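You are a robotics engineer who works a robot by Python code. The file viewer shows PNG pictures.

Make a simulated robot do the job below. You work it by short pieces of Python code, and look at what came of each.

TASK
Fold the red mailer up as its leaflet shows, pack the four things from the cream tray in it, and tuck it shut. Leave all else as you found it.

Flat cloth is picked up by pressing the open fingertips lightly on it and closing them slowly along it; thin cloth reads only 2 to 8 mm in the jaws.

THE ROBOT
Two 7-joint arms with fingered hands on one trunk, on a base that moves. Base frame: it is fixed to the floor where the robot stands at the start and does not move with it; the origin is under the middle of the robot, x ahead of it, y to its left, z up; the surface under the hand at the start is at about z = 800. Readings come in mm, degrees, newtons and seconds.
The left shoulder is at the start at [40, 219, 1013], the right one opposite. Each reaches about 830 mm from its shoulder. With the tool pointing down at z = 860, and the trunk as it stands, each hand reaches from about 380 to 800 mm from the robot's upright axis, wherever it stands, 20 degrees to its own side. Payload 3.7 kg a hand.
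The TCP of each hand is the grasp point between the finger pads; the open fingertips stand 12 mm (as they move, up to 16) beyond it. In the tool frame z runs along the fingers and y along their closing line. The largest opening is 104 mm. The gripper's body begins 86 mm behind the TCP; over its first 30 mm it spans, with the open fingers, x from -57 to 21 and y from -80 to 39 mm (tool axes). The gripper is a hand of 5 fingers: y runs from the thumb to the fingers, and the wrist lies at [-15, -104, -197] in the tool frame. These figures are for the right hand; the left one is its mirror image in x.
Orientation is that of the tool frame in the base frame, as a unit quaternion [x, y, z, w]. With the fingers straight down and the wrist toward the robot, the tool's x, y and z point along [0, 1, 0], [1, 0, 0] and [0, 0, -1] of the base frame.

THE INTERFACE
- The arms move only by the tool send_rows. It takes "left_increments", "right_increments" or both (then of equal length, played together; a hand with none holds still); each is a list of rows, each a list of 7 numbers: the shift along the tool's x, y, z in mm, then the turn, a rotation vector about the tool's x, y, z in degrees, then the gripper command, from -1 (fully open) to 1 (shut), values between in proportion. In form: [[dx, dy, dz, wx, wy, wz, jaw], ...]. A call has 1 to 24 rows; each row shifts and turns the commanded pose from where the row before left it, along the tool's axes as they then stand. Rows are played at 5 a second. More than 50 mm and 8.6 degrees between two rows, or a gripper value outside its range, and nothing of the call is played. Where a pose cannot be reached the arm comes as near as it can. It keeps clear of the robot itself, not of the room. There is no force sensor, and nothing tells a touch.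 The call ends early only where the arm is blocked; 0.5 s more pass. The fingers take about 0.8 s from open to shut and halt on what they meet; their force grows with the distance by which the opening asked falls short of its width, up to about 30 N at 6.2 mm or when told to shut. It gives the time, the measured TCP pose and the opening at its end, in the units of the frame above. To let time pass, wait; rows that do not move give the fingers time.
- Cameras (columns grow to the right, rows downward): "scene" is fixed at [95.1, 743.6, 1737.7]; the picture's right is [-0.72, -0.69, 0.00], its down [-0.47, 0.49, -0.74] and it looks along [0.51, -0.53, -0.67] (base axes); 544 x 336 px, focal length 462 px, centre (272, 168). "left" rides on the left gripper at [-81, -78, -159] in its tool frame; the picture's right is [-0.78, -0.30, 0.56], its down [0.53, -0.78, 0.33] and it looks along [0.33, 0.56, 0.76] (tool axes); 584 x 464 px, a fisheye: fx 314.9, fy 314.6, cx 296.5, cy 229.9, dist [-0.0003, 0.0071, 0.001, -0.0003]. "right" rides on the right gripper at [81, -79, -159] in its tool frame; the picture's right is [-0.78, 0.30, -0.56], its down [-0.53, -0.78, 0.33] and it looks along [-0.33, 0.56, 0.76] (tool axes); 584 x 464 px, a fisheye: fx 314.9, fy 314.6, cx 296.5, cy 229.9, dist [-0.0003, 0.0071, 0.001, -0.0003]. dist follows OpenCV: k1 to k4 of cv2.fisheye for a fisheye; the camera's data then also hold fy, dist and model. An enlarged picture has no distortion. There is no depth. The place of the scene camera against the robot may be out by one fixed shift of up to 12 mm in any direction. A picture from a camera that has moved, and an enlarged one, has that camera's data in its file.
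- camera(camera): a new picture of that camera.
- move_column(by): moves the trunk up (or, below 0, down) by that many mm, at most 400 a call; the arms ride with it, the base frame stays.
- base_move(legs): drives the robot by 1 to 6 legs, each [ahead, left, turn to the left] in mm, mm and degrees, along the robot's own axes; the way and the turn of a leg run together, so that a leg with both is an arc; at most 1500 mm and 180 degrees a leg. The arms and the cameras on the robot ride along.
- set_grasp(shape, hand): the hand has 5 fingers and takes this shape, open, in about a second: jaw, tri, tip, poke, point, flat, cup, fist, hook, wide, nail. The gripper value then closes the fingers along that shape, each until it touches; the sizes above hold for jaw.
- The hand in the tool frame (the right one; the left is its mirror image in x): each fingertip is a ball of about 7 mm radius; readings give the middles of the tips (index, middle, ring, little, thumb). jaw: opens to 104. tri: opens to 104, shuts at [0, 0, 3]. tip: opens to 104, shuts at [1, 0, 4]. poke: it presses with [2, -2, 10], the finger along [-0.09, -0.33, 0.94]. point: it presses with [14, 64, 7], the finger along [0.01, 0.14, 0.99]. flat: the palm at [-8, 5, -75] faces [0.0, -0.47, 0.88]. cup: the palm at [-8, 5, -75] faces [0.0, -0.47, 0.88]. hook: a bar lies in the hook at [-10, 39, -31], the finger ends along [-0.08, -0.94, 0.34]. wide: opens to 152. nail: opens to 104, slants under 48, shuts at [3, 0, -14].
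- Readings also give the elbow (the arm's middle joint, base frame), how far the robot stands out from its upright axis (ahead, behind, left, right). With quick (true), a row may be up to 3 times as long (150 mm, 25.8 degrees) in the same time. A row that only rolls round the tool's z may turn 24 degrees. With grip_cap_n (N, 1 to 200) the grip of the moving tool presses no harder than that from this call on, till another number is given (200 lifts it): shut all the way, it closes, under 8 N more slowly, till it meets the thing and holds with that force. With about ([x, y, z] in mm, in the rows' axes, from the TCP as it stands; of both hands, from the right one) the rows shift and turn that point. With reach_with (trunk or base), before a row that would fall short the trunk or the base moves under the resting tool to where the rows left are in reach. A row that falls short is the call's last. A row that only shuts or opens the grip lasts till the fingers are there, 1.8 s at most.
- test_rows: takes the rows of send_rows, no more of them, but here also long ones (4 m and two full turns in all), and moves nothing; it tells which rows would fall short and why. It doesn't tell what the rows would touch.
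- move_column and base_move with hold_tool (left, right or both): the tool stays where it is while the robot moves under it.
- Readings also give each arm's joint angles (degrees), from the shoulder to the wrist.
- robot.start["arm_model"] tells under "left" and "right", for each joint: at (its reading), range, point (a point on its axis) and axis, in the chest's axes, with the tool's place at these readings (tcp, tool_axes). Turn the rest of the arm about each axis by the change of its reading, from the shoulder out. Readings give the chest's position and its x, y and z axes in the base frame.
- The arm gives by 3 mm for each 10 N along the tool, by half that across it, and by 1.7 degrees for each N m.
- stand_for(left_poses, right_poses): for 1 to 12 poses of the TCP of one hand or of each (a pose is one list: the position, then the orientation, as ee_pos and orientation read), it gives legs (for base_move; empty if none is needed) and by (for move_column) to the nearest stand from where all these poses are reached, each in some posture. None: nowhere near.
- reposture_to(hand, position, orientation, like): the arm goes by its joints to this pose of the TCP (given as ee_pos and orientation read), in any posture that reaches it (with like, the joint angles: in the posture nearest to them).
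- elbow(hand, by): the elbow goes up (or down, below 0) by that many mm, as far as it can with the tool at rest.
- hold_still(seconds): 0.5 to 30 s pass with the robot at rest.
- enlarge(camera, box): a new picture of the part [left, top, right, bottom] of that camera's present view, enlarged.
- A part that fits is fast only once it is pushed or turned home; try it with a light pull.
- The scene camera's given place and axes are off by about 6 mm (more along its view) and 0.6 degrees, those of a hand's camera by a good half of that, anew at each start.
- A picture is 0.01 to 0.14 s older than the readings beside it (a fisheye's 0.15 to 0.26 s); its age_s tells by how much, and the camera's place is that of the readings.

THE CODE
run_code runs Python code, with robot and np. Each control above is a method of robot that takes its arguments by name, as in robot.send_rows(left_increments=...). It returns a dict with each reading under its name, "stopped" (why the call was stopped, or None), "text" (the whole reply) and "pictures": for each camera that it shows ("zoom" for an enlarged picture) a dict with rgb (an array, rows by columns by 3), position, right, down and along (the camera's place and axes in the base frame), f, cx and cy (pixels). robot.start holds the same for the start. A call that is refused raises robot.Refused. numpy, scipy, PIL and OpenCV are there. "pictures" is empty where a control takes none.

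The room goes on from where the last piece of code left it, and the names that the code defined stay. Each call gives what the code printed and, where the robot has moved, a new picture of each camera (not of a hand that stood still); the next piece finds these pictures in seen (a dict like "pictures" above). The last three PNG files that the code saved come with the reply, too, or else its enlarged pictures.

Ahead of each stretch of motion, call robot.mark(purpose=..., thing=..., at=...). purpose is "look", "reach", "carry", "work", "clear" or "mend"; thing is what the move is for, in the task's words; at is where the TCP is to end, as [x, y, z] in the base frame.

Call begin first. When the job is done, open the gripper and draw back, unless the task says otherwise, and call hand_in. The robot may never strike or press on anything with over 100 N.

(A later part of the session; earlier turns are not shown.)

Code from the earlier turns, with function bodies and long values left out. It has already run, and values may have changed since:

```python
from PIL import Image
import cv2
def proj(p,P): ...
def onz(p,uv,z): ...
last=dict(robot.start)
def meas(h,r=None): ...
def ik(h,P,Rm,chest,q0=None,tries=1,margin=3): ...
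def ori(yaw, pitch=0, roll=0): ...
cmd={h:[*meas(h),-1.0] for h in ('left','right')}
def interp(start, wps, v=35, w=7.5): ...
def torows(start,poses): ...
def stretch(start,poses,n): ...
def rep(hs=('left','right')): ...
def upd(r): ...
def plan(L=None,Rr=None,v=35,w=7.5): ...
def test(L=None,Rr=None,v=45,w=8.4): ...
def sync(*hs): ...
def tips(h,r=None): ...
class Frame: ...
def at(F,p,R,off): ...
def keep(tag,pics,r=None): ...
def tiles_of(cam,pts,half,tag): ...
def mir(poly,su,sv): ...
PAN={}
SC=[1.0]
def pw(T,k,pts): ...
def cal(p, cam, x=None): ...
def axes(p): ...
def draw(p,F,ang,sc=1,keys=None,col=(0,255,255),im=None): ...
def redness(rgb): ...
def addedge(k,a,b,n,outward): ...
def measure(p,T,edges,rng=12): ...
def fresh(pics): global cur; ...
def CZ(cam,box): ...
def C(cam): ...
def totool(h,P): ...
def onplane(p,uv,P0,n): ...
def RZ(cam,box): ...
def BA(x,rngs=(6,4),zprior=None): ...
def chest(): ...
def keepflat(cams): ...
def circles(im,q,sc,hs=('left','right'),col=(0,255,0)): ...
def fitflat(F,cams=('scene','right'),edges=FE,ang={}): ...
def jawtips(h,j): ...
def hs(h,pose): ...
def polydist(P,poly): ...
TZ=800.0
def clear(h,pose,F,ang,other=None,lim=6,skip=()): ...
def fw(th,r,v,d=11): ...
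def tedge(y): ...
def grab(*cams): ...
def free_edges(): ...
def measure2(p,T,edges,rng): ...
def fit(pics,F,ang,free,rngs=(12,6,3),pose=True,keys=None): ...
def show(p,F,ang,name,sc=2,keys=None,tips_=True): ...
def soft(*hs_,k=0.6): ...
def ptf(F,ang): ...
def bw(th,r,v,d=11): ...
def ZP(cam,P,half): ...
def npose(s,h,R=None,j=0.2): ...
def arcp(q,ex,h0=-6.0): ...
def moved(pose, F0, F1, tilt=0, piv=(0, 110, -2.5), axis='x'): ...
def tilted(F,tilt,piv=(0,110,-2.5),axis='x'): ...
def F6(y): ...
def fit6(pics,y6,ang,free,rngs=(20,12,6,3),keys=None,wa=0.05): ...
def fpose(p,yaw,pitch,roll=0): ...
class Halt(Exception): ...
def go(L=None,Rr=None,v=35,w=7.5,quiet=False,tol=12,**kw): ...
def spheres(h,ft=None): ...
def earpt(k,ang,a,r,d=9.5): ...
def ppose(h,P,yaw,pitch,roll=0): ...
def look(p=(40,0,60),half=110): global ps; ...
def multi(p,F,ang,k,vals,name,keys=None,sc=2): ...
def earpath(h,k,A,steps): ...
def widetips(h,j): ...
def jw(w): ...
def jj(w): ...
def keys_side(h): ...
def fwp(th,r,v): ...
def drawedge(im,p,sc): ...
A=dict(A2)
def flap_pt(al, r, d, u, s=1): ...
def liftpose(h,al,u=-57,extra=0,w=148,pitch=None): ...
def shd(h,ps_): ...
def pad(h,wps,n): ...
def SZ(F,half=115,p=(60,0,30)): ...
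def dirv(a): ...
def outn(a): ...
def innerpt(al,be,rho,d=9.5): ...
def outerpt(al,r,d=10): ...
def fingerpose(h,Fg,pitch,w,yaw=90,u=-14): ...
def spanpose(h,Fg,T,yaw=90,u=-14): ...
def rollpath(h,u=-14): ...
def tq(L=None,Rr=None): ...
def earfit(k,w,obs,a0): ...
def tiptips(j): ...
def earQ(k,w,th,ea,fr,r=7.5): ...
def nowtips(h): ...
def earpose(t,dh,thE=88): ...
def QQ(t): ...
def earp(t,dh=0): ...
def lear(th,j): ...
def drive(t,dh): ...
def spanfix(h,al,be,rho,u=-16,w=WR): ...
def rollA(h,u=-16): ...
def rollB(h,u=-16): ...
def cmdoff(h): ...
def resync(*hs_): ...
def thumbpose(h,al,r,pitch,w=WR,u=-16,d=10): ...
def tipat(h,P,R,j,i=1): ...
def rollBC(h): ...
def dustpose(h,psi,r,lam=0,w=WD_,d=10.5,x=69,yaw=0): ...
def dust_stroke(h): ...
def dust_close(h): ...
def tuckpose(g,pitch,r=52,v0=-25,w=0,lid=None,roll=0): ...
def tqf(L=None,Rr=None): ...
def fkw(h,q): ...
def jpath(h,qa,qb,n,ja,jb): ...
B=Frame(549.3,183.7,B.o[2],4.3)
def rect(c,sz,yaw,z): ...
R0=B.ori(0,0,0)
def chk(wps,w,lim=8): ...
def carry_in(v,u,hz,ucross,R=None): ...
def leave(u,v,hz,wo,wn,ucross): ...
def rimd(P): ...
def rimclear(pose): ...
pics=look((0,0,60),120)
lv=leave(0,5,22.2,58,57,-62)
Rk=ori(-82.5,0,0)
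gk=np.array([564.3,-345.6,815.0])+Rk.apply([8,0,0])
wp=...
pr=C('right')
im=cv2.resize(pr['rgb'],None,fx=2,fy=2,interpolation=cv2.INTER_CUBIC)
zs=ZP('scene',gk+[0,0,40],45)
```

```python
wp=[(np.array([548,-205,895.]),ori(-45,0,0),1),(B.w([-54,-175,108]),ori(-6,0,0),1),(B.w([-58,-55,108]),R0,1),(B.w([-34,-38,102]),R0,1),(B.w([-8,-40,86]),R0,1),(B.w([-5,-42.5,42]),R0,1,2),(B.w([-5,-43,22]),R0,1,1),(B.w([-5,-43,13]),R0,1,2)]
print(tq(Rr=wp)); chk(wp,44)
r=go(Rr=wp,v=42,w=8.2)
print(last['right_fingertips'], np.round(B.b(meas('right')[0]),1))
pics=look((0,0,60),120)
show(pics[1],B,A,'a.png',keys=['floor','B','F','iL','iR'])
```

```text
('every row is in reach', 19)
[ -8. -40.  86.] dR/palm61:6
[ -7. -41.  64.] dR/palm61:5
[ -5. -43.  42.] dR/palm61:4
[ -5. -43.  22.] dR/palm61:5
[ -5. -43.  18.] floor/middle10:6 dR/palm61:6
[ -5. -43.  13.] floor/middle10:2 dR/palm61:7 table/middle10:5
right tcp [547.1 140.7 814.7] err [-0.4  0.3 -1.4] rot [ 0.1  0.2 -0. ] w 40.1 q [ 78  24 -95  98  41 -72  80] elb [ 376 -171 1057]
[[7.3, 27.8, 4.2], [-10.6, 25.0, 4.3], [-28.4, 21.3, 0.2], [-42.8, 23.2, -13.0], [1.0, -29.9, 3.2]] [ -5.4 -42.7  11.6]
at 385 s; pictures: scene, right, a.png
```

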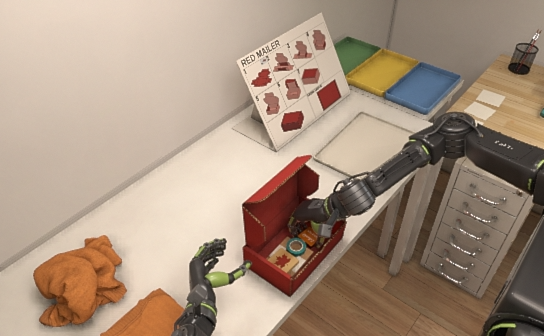

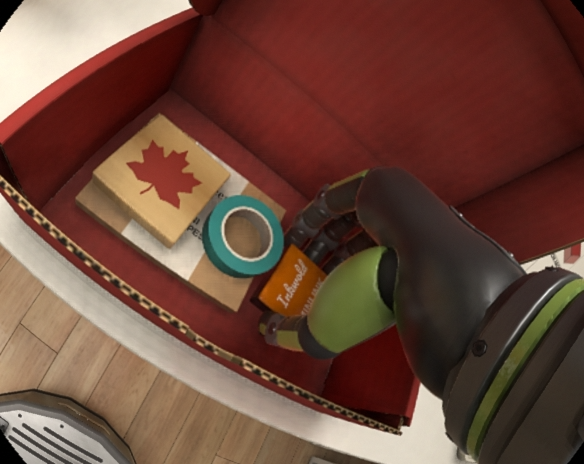

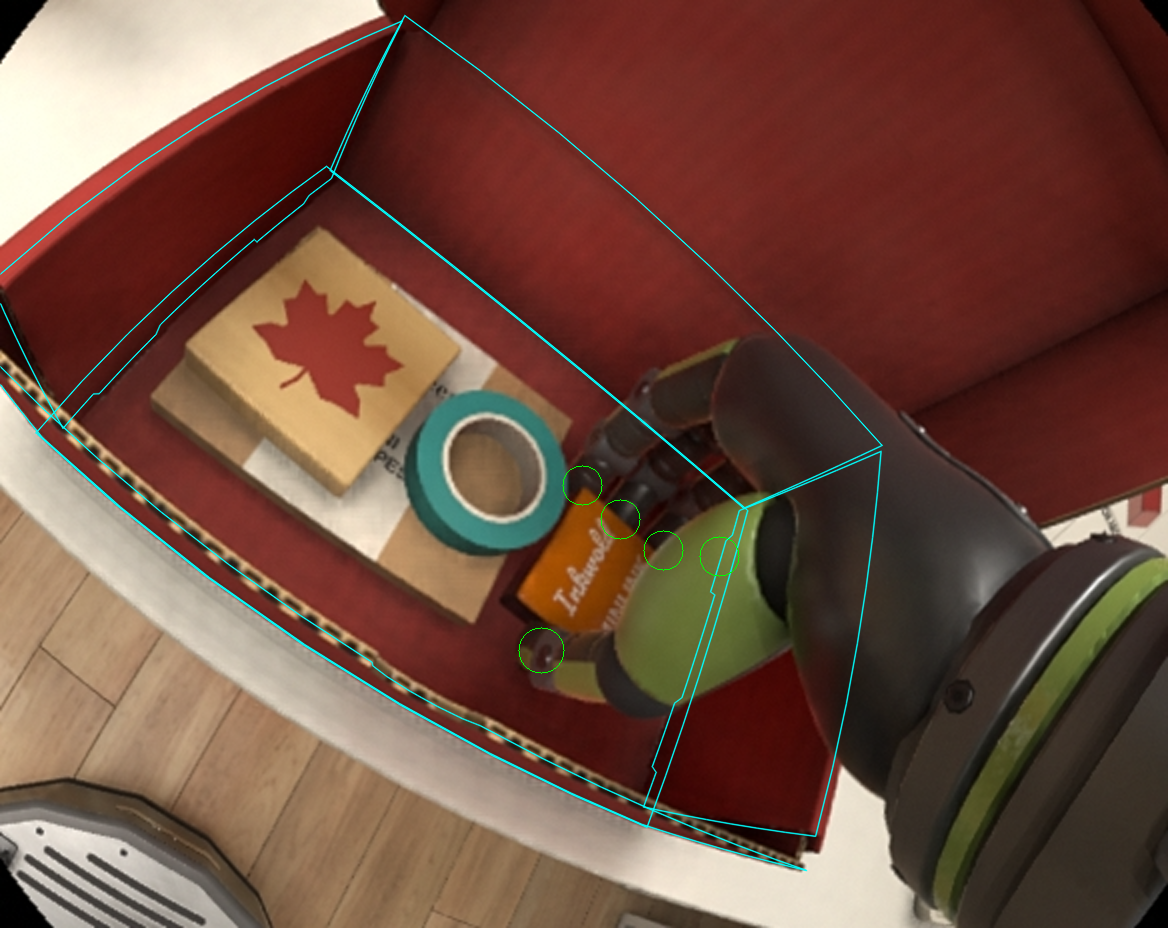

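```python
pics=look((40,0,100),150)
F2,A2=fit(pics,B,A,['lid','tuck','B','F'],keys=['floor','B','lid','tuck','dL','dR','oR','F','oL'],rngs=(5,3,2))
Ab={**A,'B':86,'lid':2.5}
TT=[ptf(B,{**Ab,'lid':l,'tuck':t}) for l,t in [(0,54),(30,85),(60,100),(92,90)]]
def dists(W,r_):
    out=[]
    for T in TT:
        for k in ['lid','dL','tuck']: out.append(polydist((W-T[k][1])@T[k][0],PAN[k][3])-r_)
    for k in ['oL','sL','F']: out.append(polydist((W-TT[0][k][1])@TT[0][k][0],PAN[k][3])-r_-2.5)
    return np.min(out,0)
def backstop(yaw,pitch,roll,w,mode,vc,hc,gap=0):
    R=B.ori(yaw,pitch,roll); j=jw(w) if w>0 else 1; ft=widetips('left',j); i=0 if mode=='a' else 4
    uc=69+2.5+hc*np.tan(np.radians(4))+(7 if i==0 else 8)+gap
    return (B.w([uc,vc,hc])-R.apply(ft[i]),R,j)
def score(ps_,mode):
    W,r_,nm=hs('left',ps_); d=dists(W,r_); T=TT[0]; dB=polydist((W-T['B'][1])@T['B'][0],PAN['B'][3])-r_-2.5
    tipi=0 if mode=='a' else 40
    far=np.linalg.norm(W-W[tipi],axis=1)>22
    Wb=np.array([B.b(x) for x in W]); low=Wb[:,2]<Wb[tipi,2]-12
    return d.min(),dB[far].min(),(W[:,2]-TZ-r_).min(),shd('left',ps_),dB.min()
res=[]
for mode,ws in [('a',[104,125]),('c',[0])]:
  for w in ws:
    for vc in (55,70,82):
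      for yaw in range(-70,11,10):
        for pitch in (-15,0,15,30):
          for roll in (-70,-55,-40):
            ps_=backstop(yaw,pitch,roll,w,mode,vc,54); s=score(ps_,mode)
            if s[0]>3 and s[1]>1.5 and s[2]>8 and s[4]>-2.5: res.append((mode,w,vc,yaw,pitch,roll)+tuple(np.round(s,1)))
res.sort(key=lambda x:x[9])
for m in 'ac':
    for x in [y for y in res if y[0]==m][:14]: print([a if isinstance(a,str) else float(a) for a in x])
print(np.round(B.R.inv().apply(B.ori(-30,0,-55).apply(np.eye(3))),2))
```

```text
pose [549.4 183.9   4.3] {'lid': (-1.7, 41), 'tuck': (54.7, 25), 'B': (89.4, 0), 'F': (84.9, 37)} n 253 med 0.21
['a', 104.0, 82.0, -30.0, -15.0, -40.0, 4.8, 4.1, 31.0, 521.4, -2.1]
['a', 104.0, 82.0, -40.0, 0.0, -40.0, 3.3, 2.1, 30.5, 529.3, -2.1]
['a', 104.0, 82.0, -30.0, -15.0, -55.0, 6.1, 2.3, 24.0, 535.3, -2.1]
['a', 125.0, 82.0, -40.0, -15.0, -40.0, 4.5, 3.8, 30.7, 542.8, -2.1]
['a', 104.0, 82.0, -30.0, 0.0, -70.0, 5.5, 1.9, 11.6, 548.4, -2.1]
['a', 104.0, 70.0, -40.0, -15.0, -40.0, 5.8, 6.5, 31.0, 552.5, -2.1]
['a', 104.0, 82.0, -40.0, -15.0, -40.0, 5.8, 6.5, 31.0, 553.7, -2.1]
['a', 125.0, 70.0, -50.0, 0.0, -40.0, 3.4, 2.0, 30.3, 555.9, -2.1]
['a', 125.0, 55.0, -40.0, -15.0, -55.0, 4.5, 4.3, 23.7, 557.6, -2.1]
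['a', 125.0, 82.0, -50.0, 0.0, -40.0, 3.4, 2.0, 30.3, 557.8, -2.1]
['a', 104.0, 70.0, -40.0, 0.0, -55.0, 6.0, 3.9, 22.6, 558.4, -2.1]
['a', 125.0, 70.0, -40.0, -15.0, -55.0, 6.2, 4.3, 23.7, 559.7, -2.1]
['a', 104.0, 82.0, -40.0, 0.0, -55.0, 6.0, 3.9, 22.6, 560.6, -2.1]
['a', 125.0, 82.0, -40.0, -15.0, -55.0, 6.2, 4.3, 23.7, 561.6, -2.1]
['c', 0.0, 82.0, -70.0, -15.0, -40.0, 3.7, 2.8, 30.5, 676.4, -2.1]
['c', 0.0, 70.0, -70.0, -15.0, -40.0, 3.7, 2.8, 30.5, 676.7, -2.1]
['c', 0.0, 55.0, -70.0, -15.0, -40.0, 3.7, 2.8, 30.5, 677.3, -2.1]
['c', 0.0, 55.0, -60.0, -15.0, -55.0, 4.7, 2.8, 20.5, 680.6, -2.1]
['c', 0.0, 70.0, -60.0, -15.0, -55.0, 4.7, 2.8, 20.5, 680.9, -2.1]
['c', 0.0, 82.0, -60.0, -15.0, -55.0, 4.7, 2.8, 20.5, 681.4, -2.1]
['c', 0.0, 55.0, -70.0, 15.0, -55.0, 5.7, 2.8, 29.8, 694.1, -2.1]
['c', 0.0, 70.0, -70.0, 15.0, -55.0, 5.7, 2.8, 29.8, 695.1, -2.1]
['c', 0.0, 82.0, -70.0, 15.0, -55.0, 5.7, 2.8, 29.8, 696.0, -2.1]
['c', 0.0, 55.0, -70.0, 0.0, -55.0, 6.1, 3.9, 24.3, 697.0, -2.1]
['c', 0.0, 55.0, -60.0, 0.0, -70.0, 7.3, 3.1, 15.8, 697.1, -2.1]
['c', 0.0, 70.0, -70.0, 0.0, -55.0, 6.1, 3.9, 24.3, 697.5, -2.1]
['c', 0.0, 82.0, -70.0, 0.0, -55.0, 6.1, 3.9, 24.3, 698.1, -2.1]
['c', 0.0, 70.0, -60.0, 0.0, -70.0, 7.3, 3.1, 15.8, 698.2, -2.1]
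[[ 0.2  0.5 -0.8]
 [ 0.9 -0.4  0. ]
 [-0.3 -0.8 -0.6]]
at 385 s; pictures: 1171_zoom.png
```

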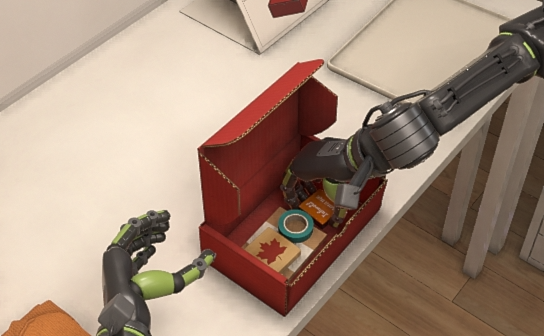

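```python
res=[]
for w in (104,116,128):
  for vc in (56,64,72):
    for yaw in (-30,-35,-40,-45):
      for pitch in (-15,-8,0,8):
        for roll in (-65,-55,-47):
            ps_=backstop(yaw,pitch,roll,w,'a',vc,58); s=score(ps_,'a'); xu=B.R.inv().apply(ps_[1].apply([1,0,0]))[0]
            if s[0]>5.5 and s[1]>1.5 and s[2]>10 and s[4]>-2.5 and s[3]<580: res.append((w,vc,yaw,pitch,roll)+tuple(np.round(s,1))+(round(xu,2),))
res.sort(key=lambda x:x[-1]+x[1]*0.004)
for x in res[:12]: print([float(a) for a in x])
```

```text
[116.0, 56.0, -40.0, -15.0, -65.0, 5.7, 2.9, 20.4, 572.1, -2.1, 0.02]
[104.0, 72.0, -35.0, -15.0, -65.0, 5.8, 1.5, 20.7, 561.0, -2.1, -0.02]
[104.0, 64.0, -40.0, -15.0, -65.0, 6.1, 3.1, 20.7, 579.5, -2.1, 0.02]
[116.0, 64.0, -40.0, -15.0, -65.0, 5.7, 2.9, 20.4, 573.4, -2.1, 0.02]
[116.0, 72.0, -40.0, -15.0, -65.0, 5.7, 2.9, 20.4, 574.7, -2.1, 0.02]
[104.0, 64.0, -40.0, -8.0, -65.0, 5.9, 6.2, 19.6, 576.1, -2.1, 0.11]
[104.0, 72.0, -40.0, -8.0, -65.0, 5.9, 6.2, 19.6, 577.5, -2.1, 0.11]
[104.0, 64.0, -40.0, 0.0, -65.0, 5.7, 5.4, 19.0, 575.6, -2.1, 0.22]
[104.0, 72.0, -40.0, 0.0, -65.0, 5.7, 5.4, 19.0, 577.1, -2.1, 0.22]
at 385 s; pictures: none, as the robot has not moved
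```

```python
A.update(B=86,lid=2,tuck=54.5,F=85)
bs=backstop(-40,-8,-65,104,'a',64,58,gap=1.5)
dv=lambda d: B.R.apply(np.array(d,float))
print(np.round(B.b(bs[0])),np.round([B.b(x) for x in bs[0]+bs[1].apply(widetips('left',bs[2]))]))
Lp=[(B.w([42,172,108]),B.ori(-24,-4,-72),jw(92),4),(bs[0]+dv([14,30,6]),bs[1],bs[2],4),(bs[0]+dv([8,4,0]),bs[1],bs[2],2),bs+(2,)]
def push(phi,g,pitch,r,v0=30,w=47,d=9.5,Bw=86,F=None,off=(0,0,0)):
    F=B if F is None else F
    T=ptf(F,{**A,'B':Bw,'lid':180-phi-Bw,'tuck':g}); P=pw(T,'tuck',[[276.5+r/SC[0],v0/SC[0],-d]])[0]+dv(off)
    R=B.ori(0,pitch,0); ft=widetips('right',jw(w)); m=(ft[0]+ft[1])/2
    return (P-R.apply(m),R,jw(w))
CLZ=[(92,54.5,0,48),(82,62,7,47),(70,73,17,46),(57,84,27,44),(45,93,36,43),(36,99,43,42),(29,101,47,41),(22,98,50,40)]
arc=[push(*c) for c in CLZ]
Rp=[(B.w([-5,-43,13.5]),R0,jw(54),2),(B.w([-5,-42,36]),R0,jw(54),1),(B.w([-12,-34,92]),R0,jw(50),2),(B.w([-40,-5,170]),R0,jw(47),2),(B.w([-36,22,256]),R0,jw(47),2),(B.w([-8,32,272]),R0,jw(47),1),push(92,54.5,0,48,d=24)+(1,),push(92,54.5,0,48,d=15)+(1,)]
print(tqf(L=Lp,Rr=Rp)); print(tqf(Rr=Rp+arc))
P,n=plan(Lp,Rp)
for a,b in zip(P['left'],P['right']): print(np.round(B.b(a[0])),np.round(B.b(b[0])),clear('left',a,B,A,b,lim=6),'|',clear('right',b,B,A,lim=8))
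q=np.array(last['right_joint angles'])
for c,ps_ in zip(CLZ,arc):
    a={**A,'lid':180-c[0]-86,'tuck':c[1]}; e,q,_=ik('right',ps_[0],ps_[1],chest(),q)
    tip=B.b(pw(ptf(B,a),'tuck',[[341.5,0,-2.5]])[0])
    print(c,np.round(B.b(ps_[0])),'tip',np.round(tip[[0,2]]),clear('right',ps_,B,a,bs,lim=8),'|',clear('left',bs,B,a,lim=5),np.round(q),round(shd('right',ps_)))
```

```text
[36. 99. 62.] [[ 84.  64.  58.]
 [ 85.  71.  42.]
 [ 90.  80.  29.]
 [ 99. 102.  24.]
 [-15. 129.  70.]]
('every row is in reach', 12)
('every row is in reach', 23)
[ 34. 176. 132.] [ -5. -43.  13.]  | floor/middle10:2 dR/palm61:8 table/middle10:5
[ 37. 175. 124.] [ -5. -43.  14.]  | floor/middle10:2 dR/palm61:8 table/middle10:6
[ 39. 173. 116.] [ -5. -42.  36.]  | dR/palm61:5
[ 42. 172. 108.] [ -9. -38.  64.]  | 
[ 44. 161.  98.] [-12. -34.  92.]  | 
[ 46. 151.  88.] [-26. -20. 131.]  | 
[ 48. 140.  78.] [-40.  -5. 170.]  | 
[ 50. 129.  68.] [-38.   8. 213.]  | tuck/middle16:4
[ 47. 116.  65.] [-36.  22. 256.]  | 
[ 44. 103.  62.] [ -8.  32. 272.]  | 
[ 40. 101.  62.] [ 24.  28. 256.] B/index0:6 | 
[36. 99. 62.] [ 19.  28. 248.] B/index0:2 | tuck/index0:5
(92, 54.5, 0, 48) [ 15.  28. 244.] tip [ 29. 245.] tuck/index0:-1 | B/index0:2 [ 99.  10. -79.  84.  64. -87.  63.] 482
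(82, 62, 7, 47) [-17.  28. 227.] tip [ -4. 227.] tuck/index0:-0 | B/index0:2 [ 97.  14. -81.  99.  56. -88.  74.] 427
(70, 73, 17, 46) [-49.  28. 197.] tip [-36. 195.] tuck/middle10:-0 | B/index0:2 [ 93.  16. -86. 114.  41. -91.  87.] 366
(57, 84, 27, 44) [-71.  28. 160.] tip [-57. 155.] tuck/middle10:-1 | B/index0:2 [ 88.  15. -95. 123.  23. -97.  97.] 326
(45, 93, 36, 43) [-83.  28. 124.] tip [-65. 118.] tuck/middle10:-1 | B/index0:2 [  84.   13. -106.  125.    5. -101.  104.] 317
(36, 99, 43, 42) [-87.  29.  97.] tip [-65.  93.] tuck/middle10:-1 | B/index0:2 [  80.   11. -114.  123.   -8. -105.  109.] 326
(29, 101, 47, 41) [-88.  29.  79.] tip [-65.  75.] tuck/middle10:-1 | B/index0:2 [  78.    9. -119.  120.  -15. -107.  112.] 339
(22, 98, 50, 40) [-91.  29.  63.] tip [-68.  58.] F/index0:7 tuck/middle10:-1 | B/index0:2 [  75.    8. -122.  117.  -20. -108.  114.] 351
at 385 s; pictures: scene
```

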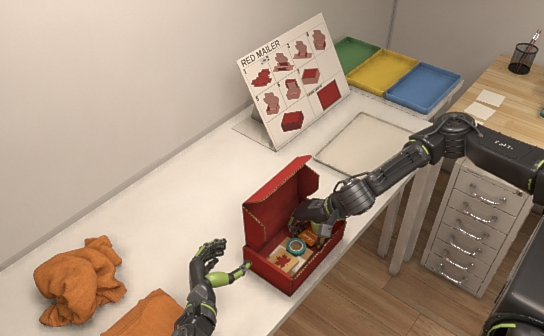

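```python
Rp=[(B.w([-5,-43,13.5]),R0,jw(54),2),(B.w([-5,-42,36]),R0,jw(54),1),(B.w([-14,-34,92]),R0,jw(50),2),(B.w([-48,-5,170]),R0,jw(47),2),(B.w([-46,20,254]),R0,jw(47),2),(B.w([-14,30,274]),R0,jw(47),1),push(92,54.5,0,48,d=26)+(1,),push(92,54.5,0,48,d=15)+(2,)]
Lp[-1]=bs+(3,)
print(tq(L=Lp,Rr=Rp))
P,n=plan(Lp,Rp); print([c for c in [clear('right',b,B,A,lim=8) for b in P['right'][3:]] if c])
robot.mark(purpose='reach',thing='lid of the red mailer (the left hand backs the rear wall)',at=list(map(float,Rp[-1][0])))
r=go(L=Lp,Rr=Rp,grip_cap_n=200)
pics=look((40,0,120),170)
F2,A2=fit(pics,B,A,['lid','tuck','F'],keys=['floor','B','lid','tuck','dL','dR','oR','F','oL'],rngs=(6,3,2))
show(pics[1],F2,A2,'b.png',keys=['floor','lid','tuck','F']); show(pics[2],F2,A2,'c.png',keys=['floor','lid','B','oL']); show(pics[0],F2,A2,'a.png',keys=['floor','lid','tuck','F'])
```

```text
('every row is in reach', 13)
['tuck/index0:5']
left tcp [577.3 286.5 866.2] err [-0.9  1.1  1. ] rot [0.3 0.2 0.2] w 104.8 q [  85   31 -121   49    6   61  152] elb [ 311  517 1085]
right tcp [ 564.7  210.5 1052.2] err [-1.3 -2.4  0.7] rot [ 0.3  0.2 -0.2] w 47.4 q [100  11 -79  83  66 -87  63] elb [ 387 -100 1178]
pose [549.4 183.6   4.2] {'lid': (3.5, 30), 'tuck': (117.5, 19), 'F': (85.5, 36)} n 197 med 0.26
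at 389 s; pictures: scene, right, left, b.png, c.png, a.png
```

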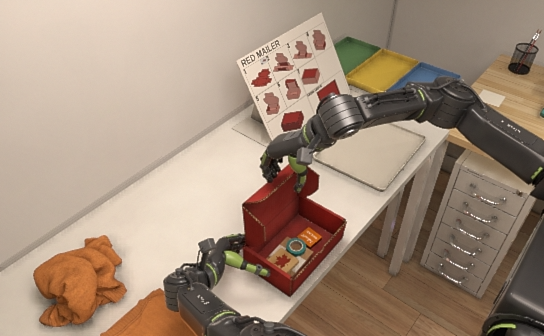

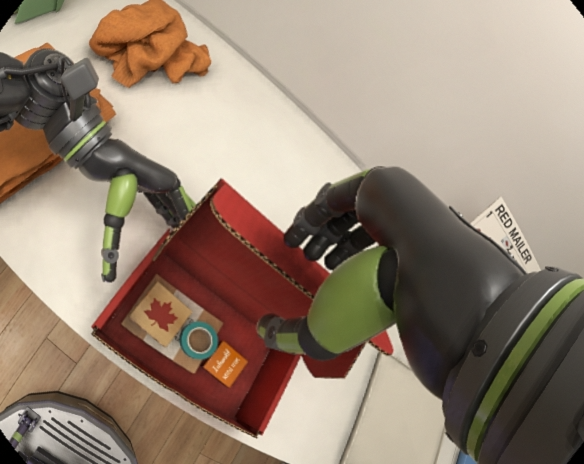

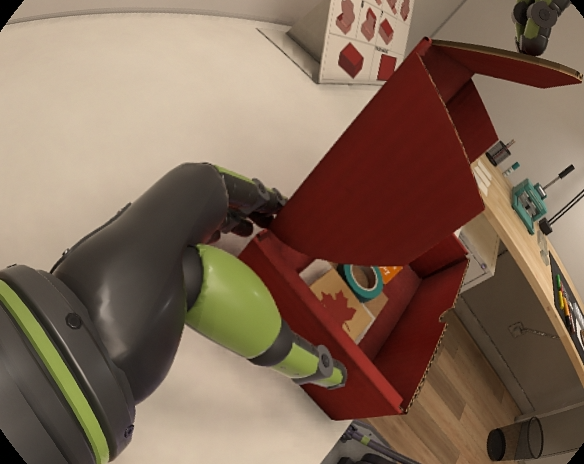

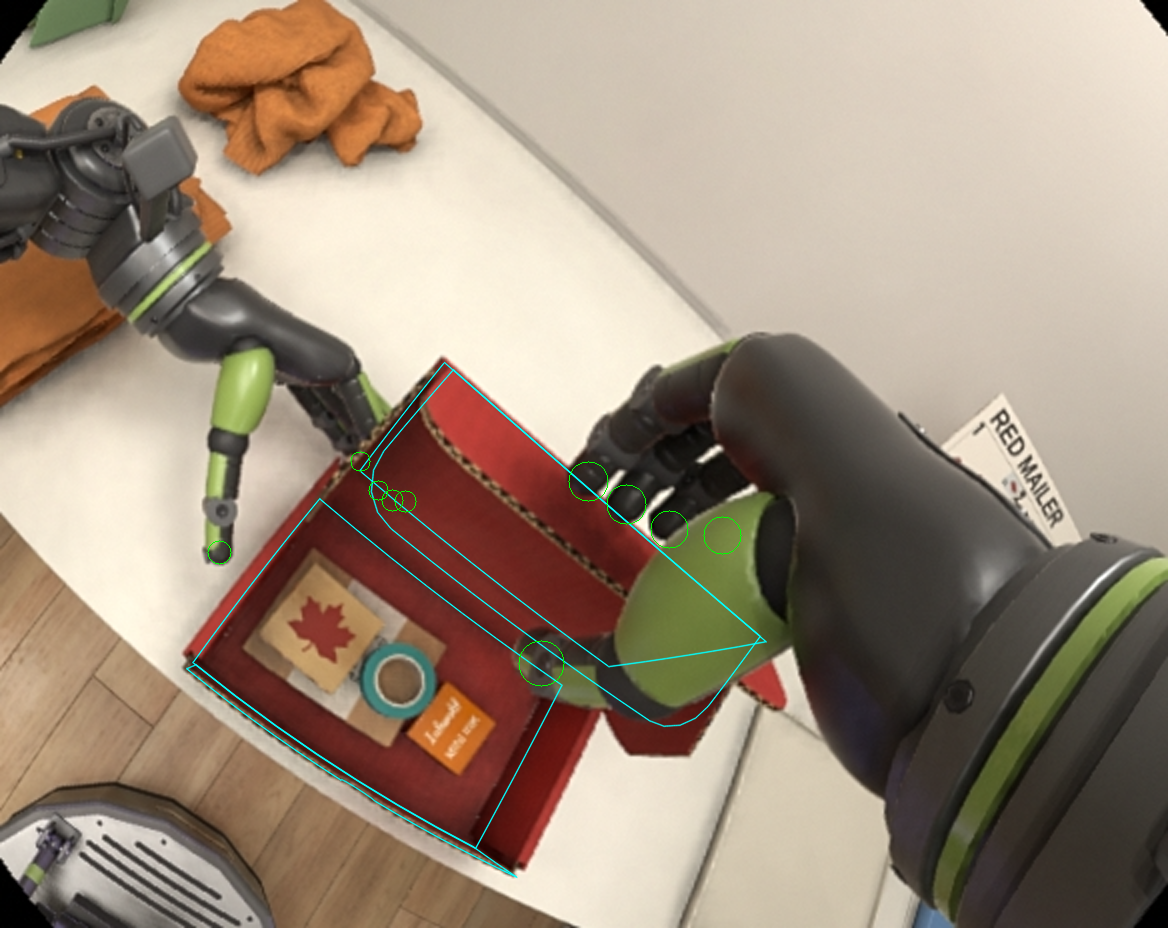

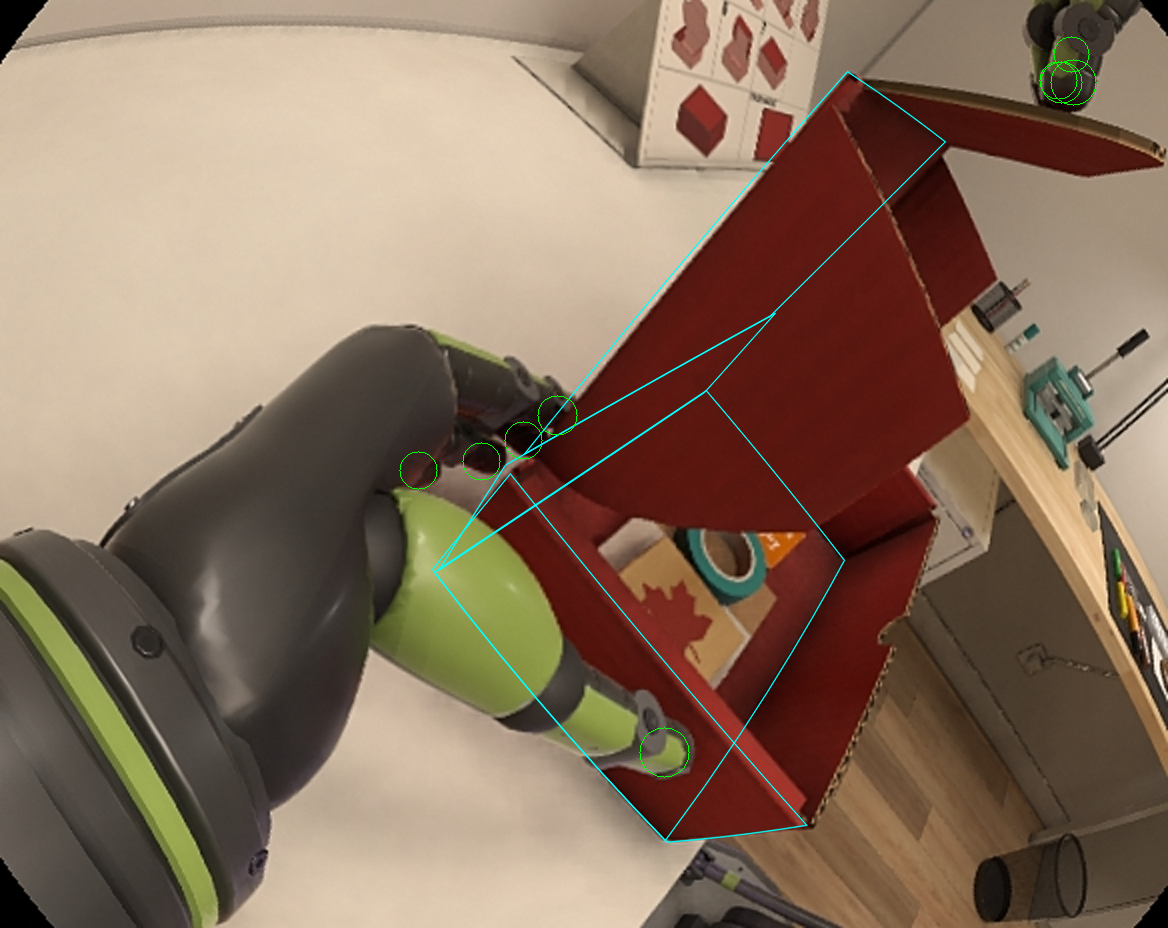

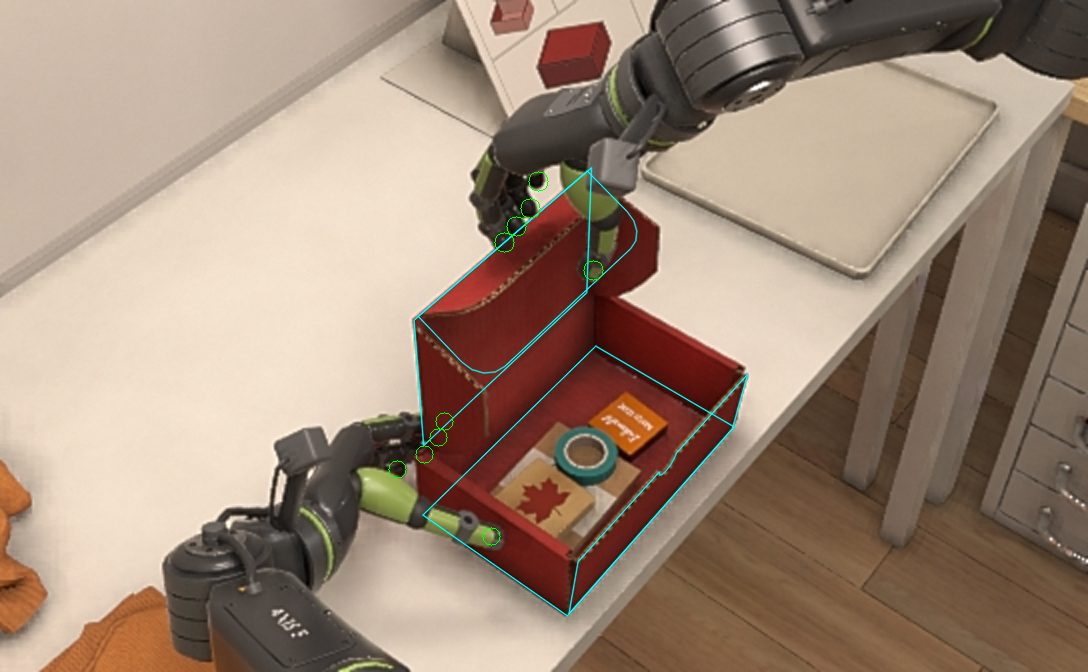

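```python
wp=[push(91,55,0,48,d=9)+(1,),push(82,63,7,47,off=(0,0,-1))+(2,),push(68,75,18,46,off=(0.5,0,-3))+(3,),push(68,75,18,46,off=(0.5,0,-3))+(1,)]
print(tq(Rr=wp))
robot.mark(purpose='work',thing='lid of the red mailer',at=list(map(float,arc[-1][0])))
r=go(Rr=wp); rep(['left'])
def lidfit(phi,g,rngs=(8,4,2)):
    global pics
    pics=look((20,0,110),150)
    F2,A2=fit(pics,B,{**A,'lid':180-phi-A['B'],'tuck':g},['lid','tuck'],keys=['floor','B','lid','tuck','dL','dR','oR','F','oL'],rngs=rngs)
    T=ptf(F2,A2); print('phi',round(180-A2['B']-A2['lid'],1),'tip',np.round(F2.b(pw(T,'tuck',[[341.5,0,-2.5]])[0]),1),'box',np.round(B.b(F2.o),1))
    ft=meas('right')[0]+meas('right')[1].apply(np.array(last['right_fingertips'])); loc=(ft-T['tuck'][1])@T['tuck'][0]; print('tips r,d',np.round(loc[:3,0]-276.5*SC[0],1),np.round(loc[:3,2],1))
    return F2,A2
F2,A2=lidfit(68,75)
ks=['floor','lid','tuck','F','dL','dR']
show(pics[1],F2,A2,'b.png',keys=ks); show(pics[2],F2,A2,'c.png',keys=ks); show(pics[0],F2,A2,'a.png',keys=ks)
```

```text
('every row is in reach', 7)
right tcp [494.4 206.9 990.1] err [-0.2 -0.7 -1.8] rot [ 0.4 -0.5  0.2] w 47.1 q [ 94  17 -89 117  39 -91  90] elb [ 386 -137 1143]
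left tcp [577.  286.2 866.3] err [-1.2  0.8  1.1] rot [0.3 0.2 0.2] w 104.8 q [  85   31 -121   49    6   62  152] elb [ 313  518 1085]
pose [550.1 184.2   4.3] {'lid': (26.2, 18), 'tuck': (80.8, 20)} n 183 med 0.39
phi 67.8 tip [-39.8  -0.  181.7] box [0.8 0.4 0. ]
tips r,d [46.5 43.5 41.6] [-10.   -9.9 -12.3]
at 390 s; pictures: scene, right, b.png, c.png, a.png
```

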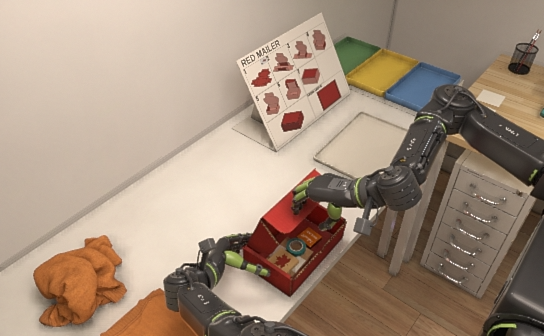

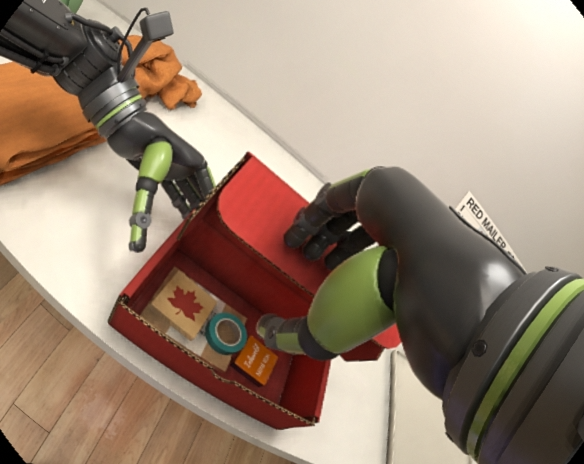

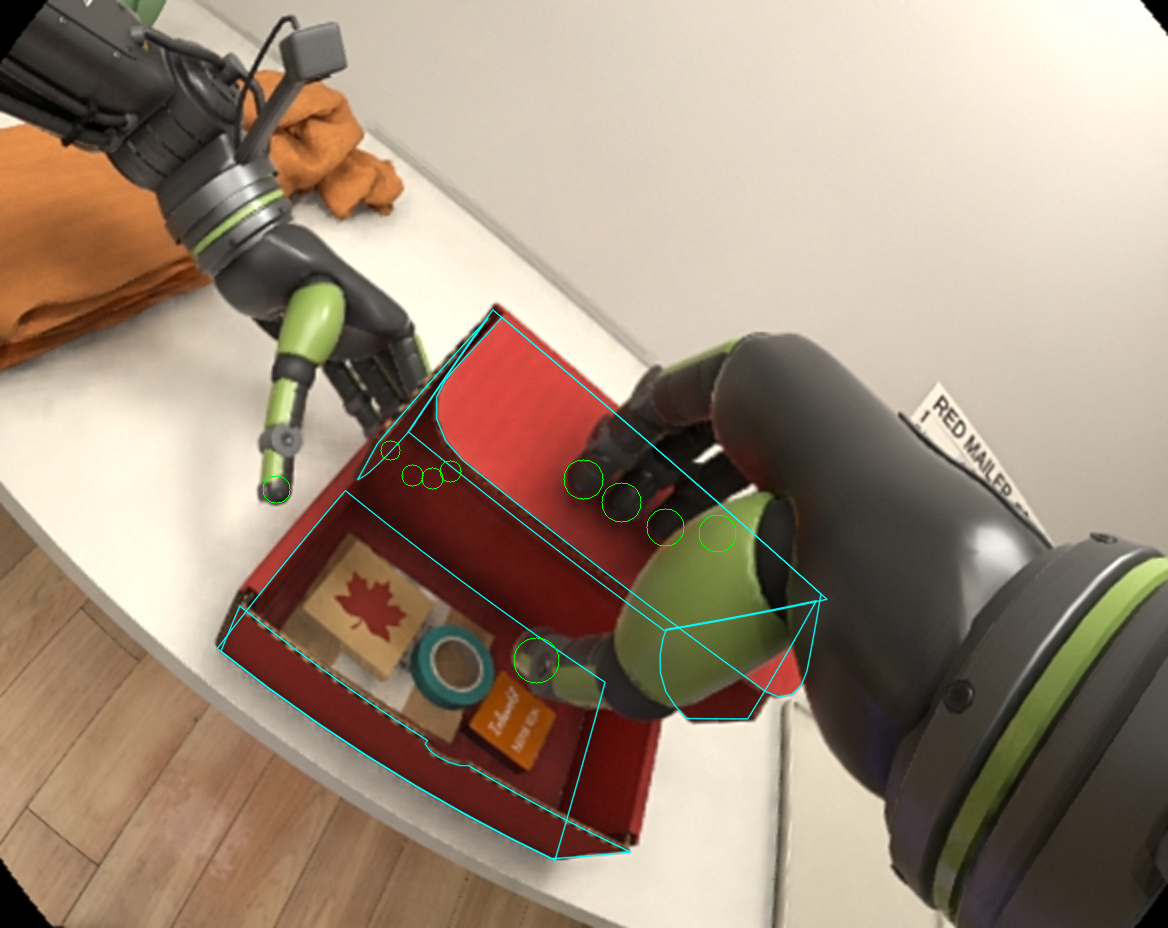

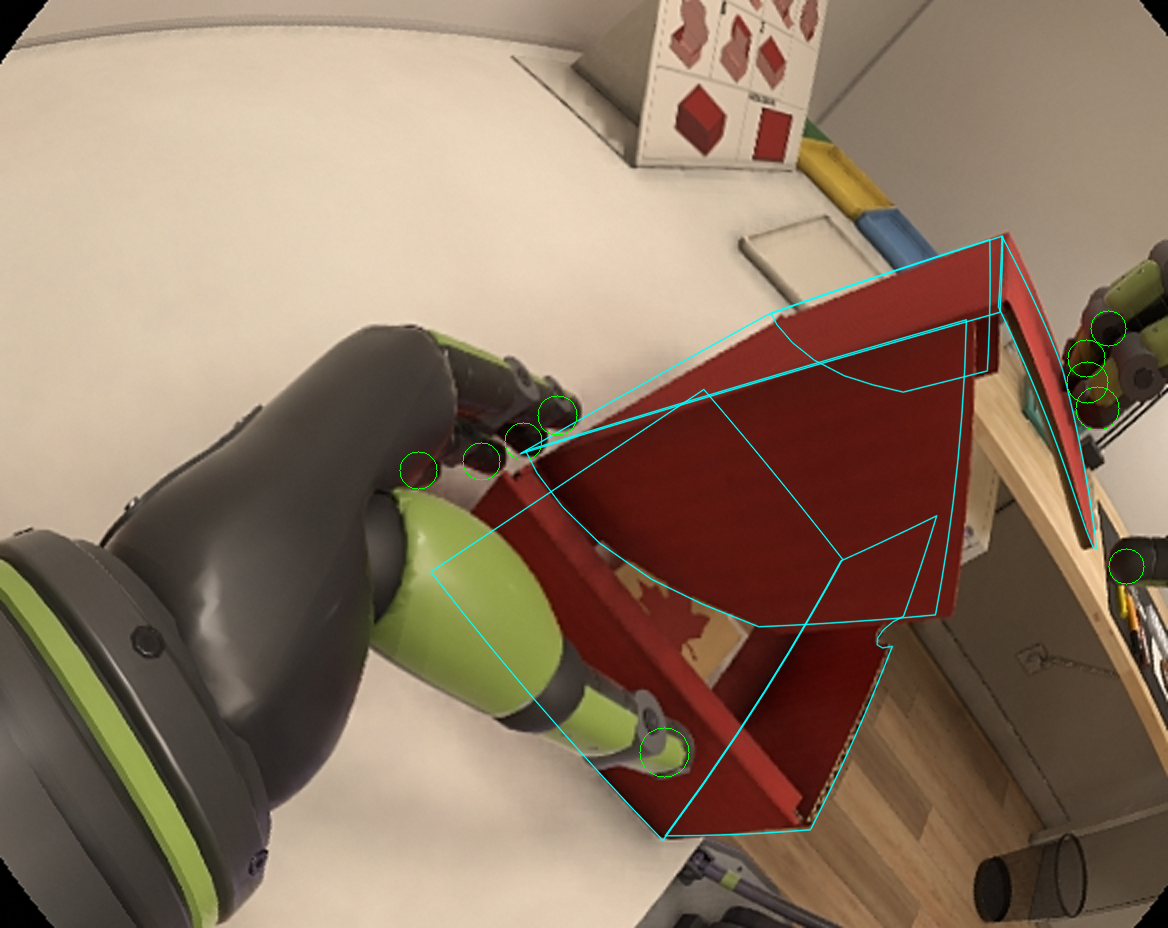

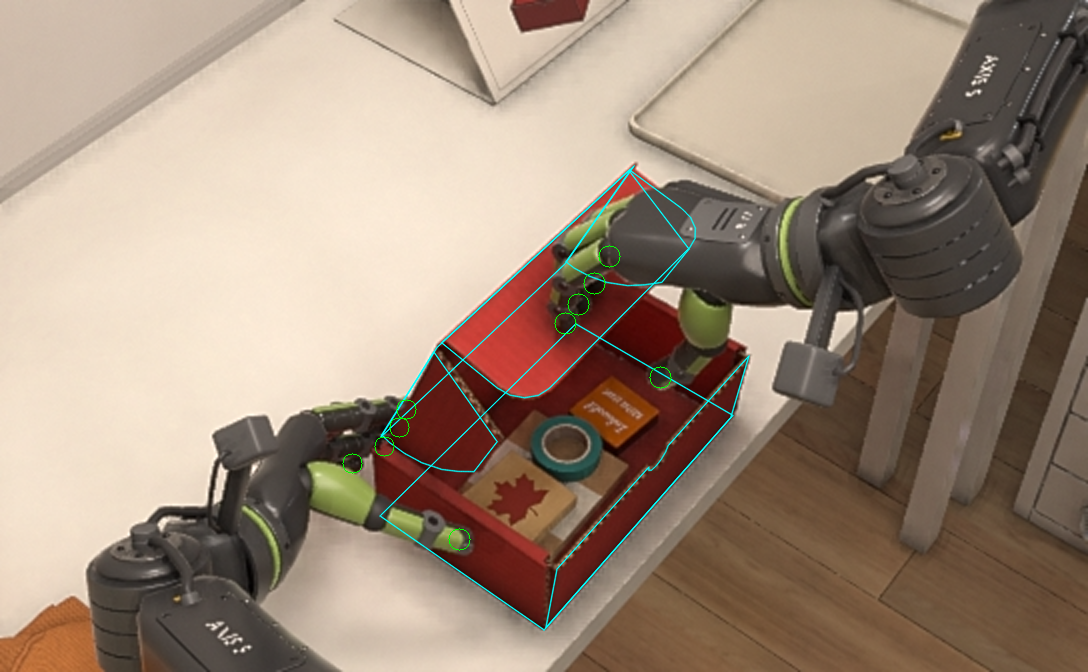

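```python
zl=ZP('left',B.w([50,101,76]),45); zs=ZP('scene',B.w([50,101,80]),22); zr=ZP('right',B.w([50,101,76]),30)
for p,n in zip([zl,zs,zr],['a.png','b.png','c.png']): Image.fromarray(p['rgb']).resize((int(p['rgb'].shape[1]*1.5),int(p['rgb'].shape[0]*1.5)),Image.BICUBIC).save(n)
F3,A3=fit(pics,F2,{**A2,'B':90,'lid':A2['lid']-4},['lid','tuck','B','dL','dR','F'],keys=['floor','B','lid','tuck','dL','dR','oR','F','oL'],rngs=(5,3,2))
```

```text
pose [550.1 184.    4.2] {'lid': (19.5, 50), 'tuck': (84.8, 27), 'B': (90.5, 21), 'dL': (104.0, 13), 'dR': (89.5, 18), 'F': (85.3, 49)} n 264 med 0.35
at 390 s; pictures: a.png, b.png, c.png
```

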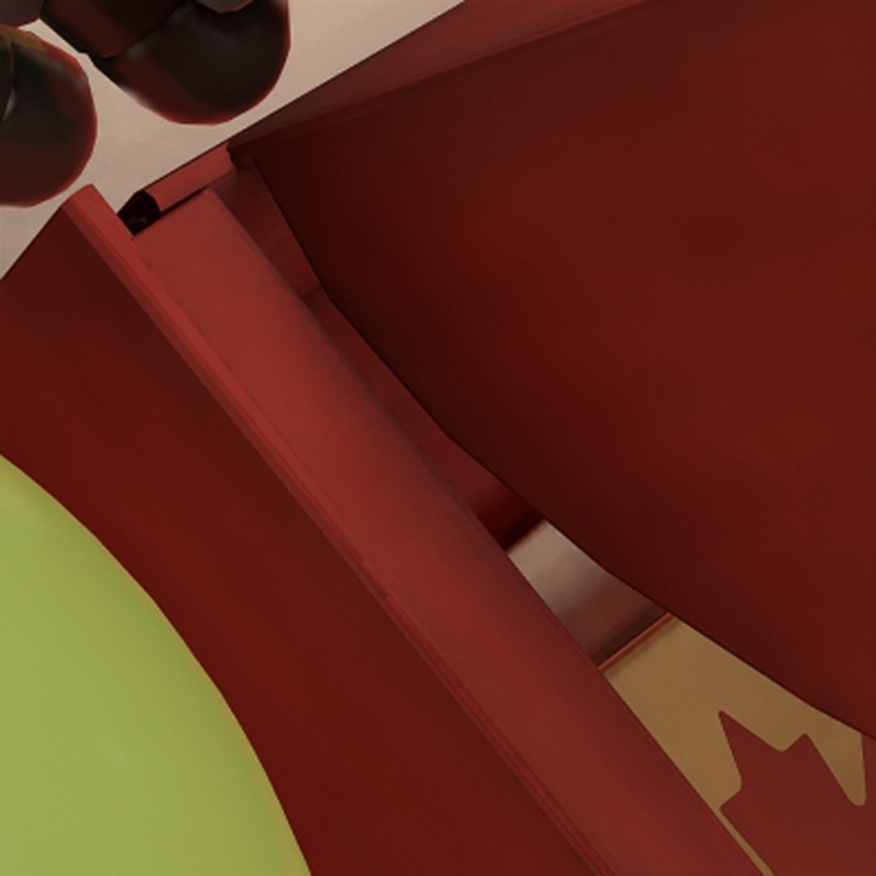

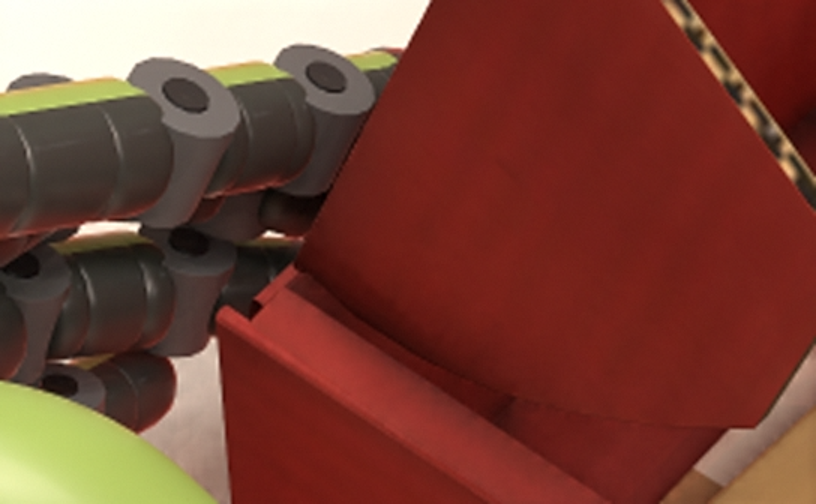

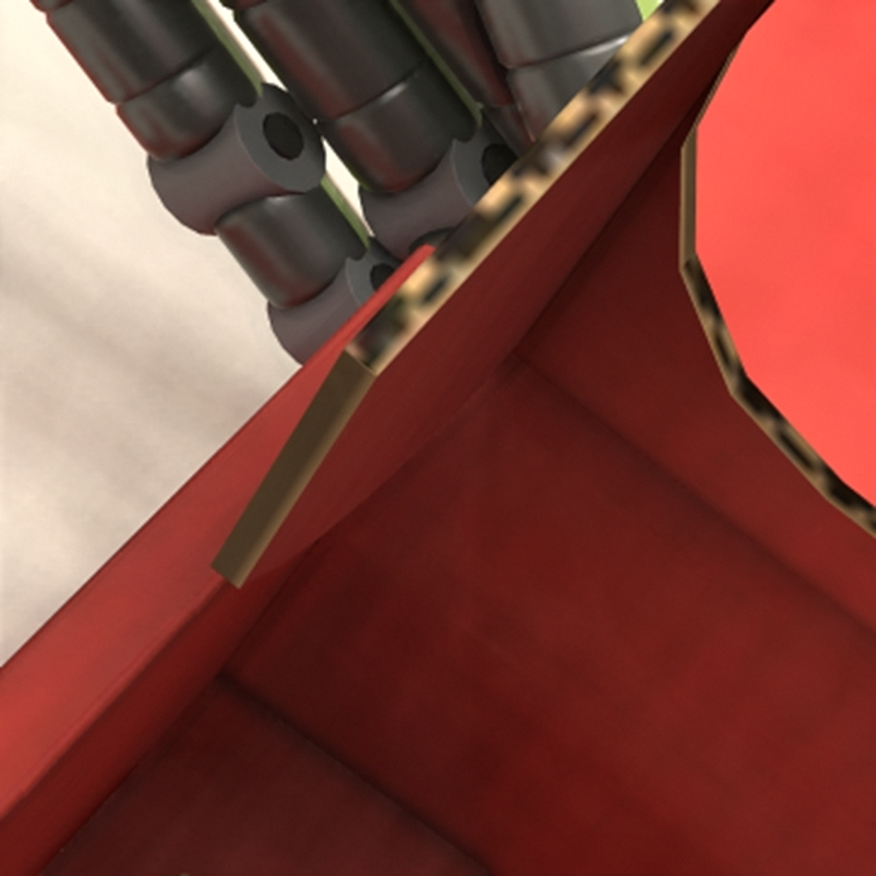

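```python
B=Frame(550.0,184.0,B.o[2],4.25); A.update(B=90.5,F=85.3,dL=89,dR=88)
print(np.round(B.b(cmd['right'][0]),1),np.round(B.b(push(70,84,18,45,Bw=90.5)[0]),1))
wp=[push(57,92,27,44,Bw=90.5)+(3,),push(45,99,36,43,Bw=90.5)+(3,),push(45,99,36,43,Bw=90.5)+(1,)]
print([np.round(B.b(w[0])) for w in wp],tq(Rr=wp))
r=go(Rr=wp); rep(['left'])
F2,A2=lidfit(45,99,(6,3,2))
show(pics[1],F2,A2,'b.png',keys=ks); show(pics[2],F2,A2,'c.png',keys=ks); show(pics[0],F2,A2,'a.png',keys=ks)
```

```text
[-53.5  27.7 188.8] [-53.6  28.  188.2]
[array([-75.,  28., 154.]), array([-86.,  28., 121.]), array([-86.,  28., 121.])] ('every row is in reach', 7)
right tcp [463.9 205.4 920.8] err [ 1.7 -0.6 -2.9] rot [ 0.3 -0.1 -0.1] w 47.2 q [  86   12 -108  126    6 -102  108] elb [ 394 -110 1091]
left tcp [577.3 286.3 866.4] err [-0.9  0.9  1.2] rot [0.3 0.2 0.2] w 104.8 q [  85   31 -121   49    6   62  152] elb [ 311  519 1086]
pose [550.  184.2   4.4] {'lid': (42.7, 2), 'tuck': (99.0, 0)} n 106 med 0.41
phi 46.8 tip [-64.4  -0.  118.3] box [0.1 0.2 0. ]
tips r,d [48.8 46.6 44.7] [-6.1 -4.4 -5.5]
at 392 s; pictures: scene, right, b.png, c.png, a.png
```

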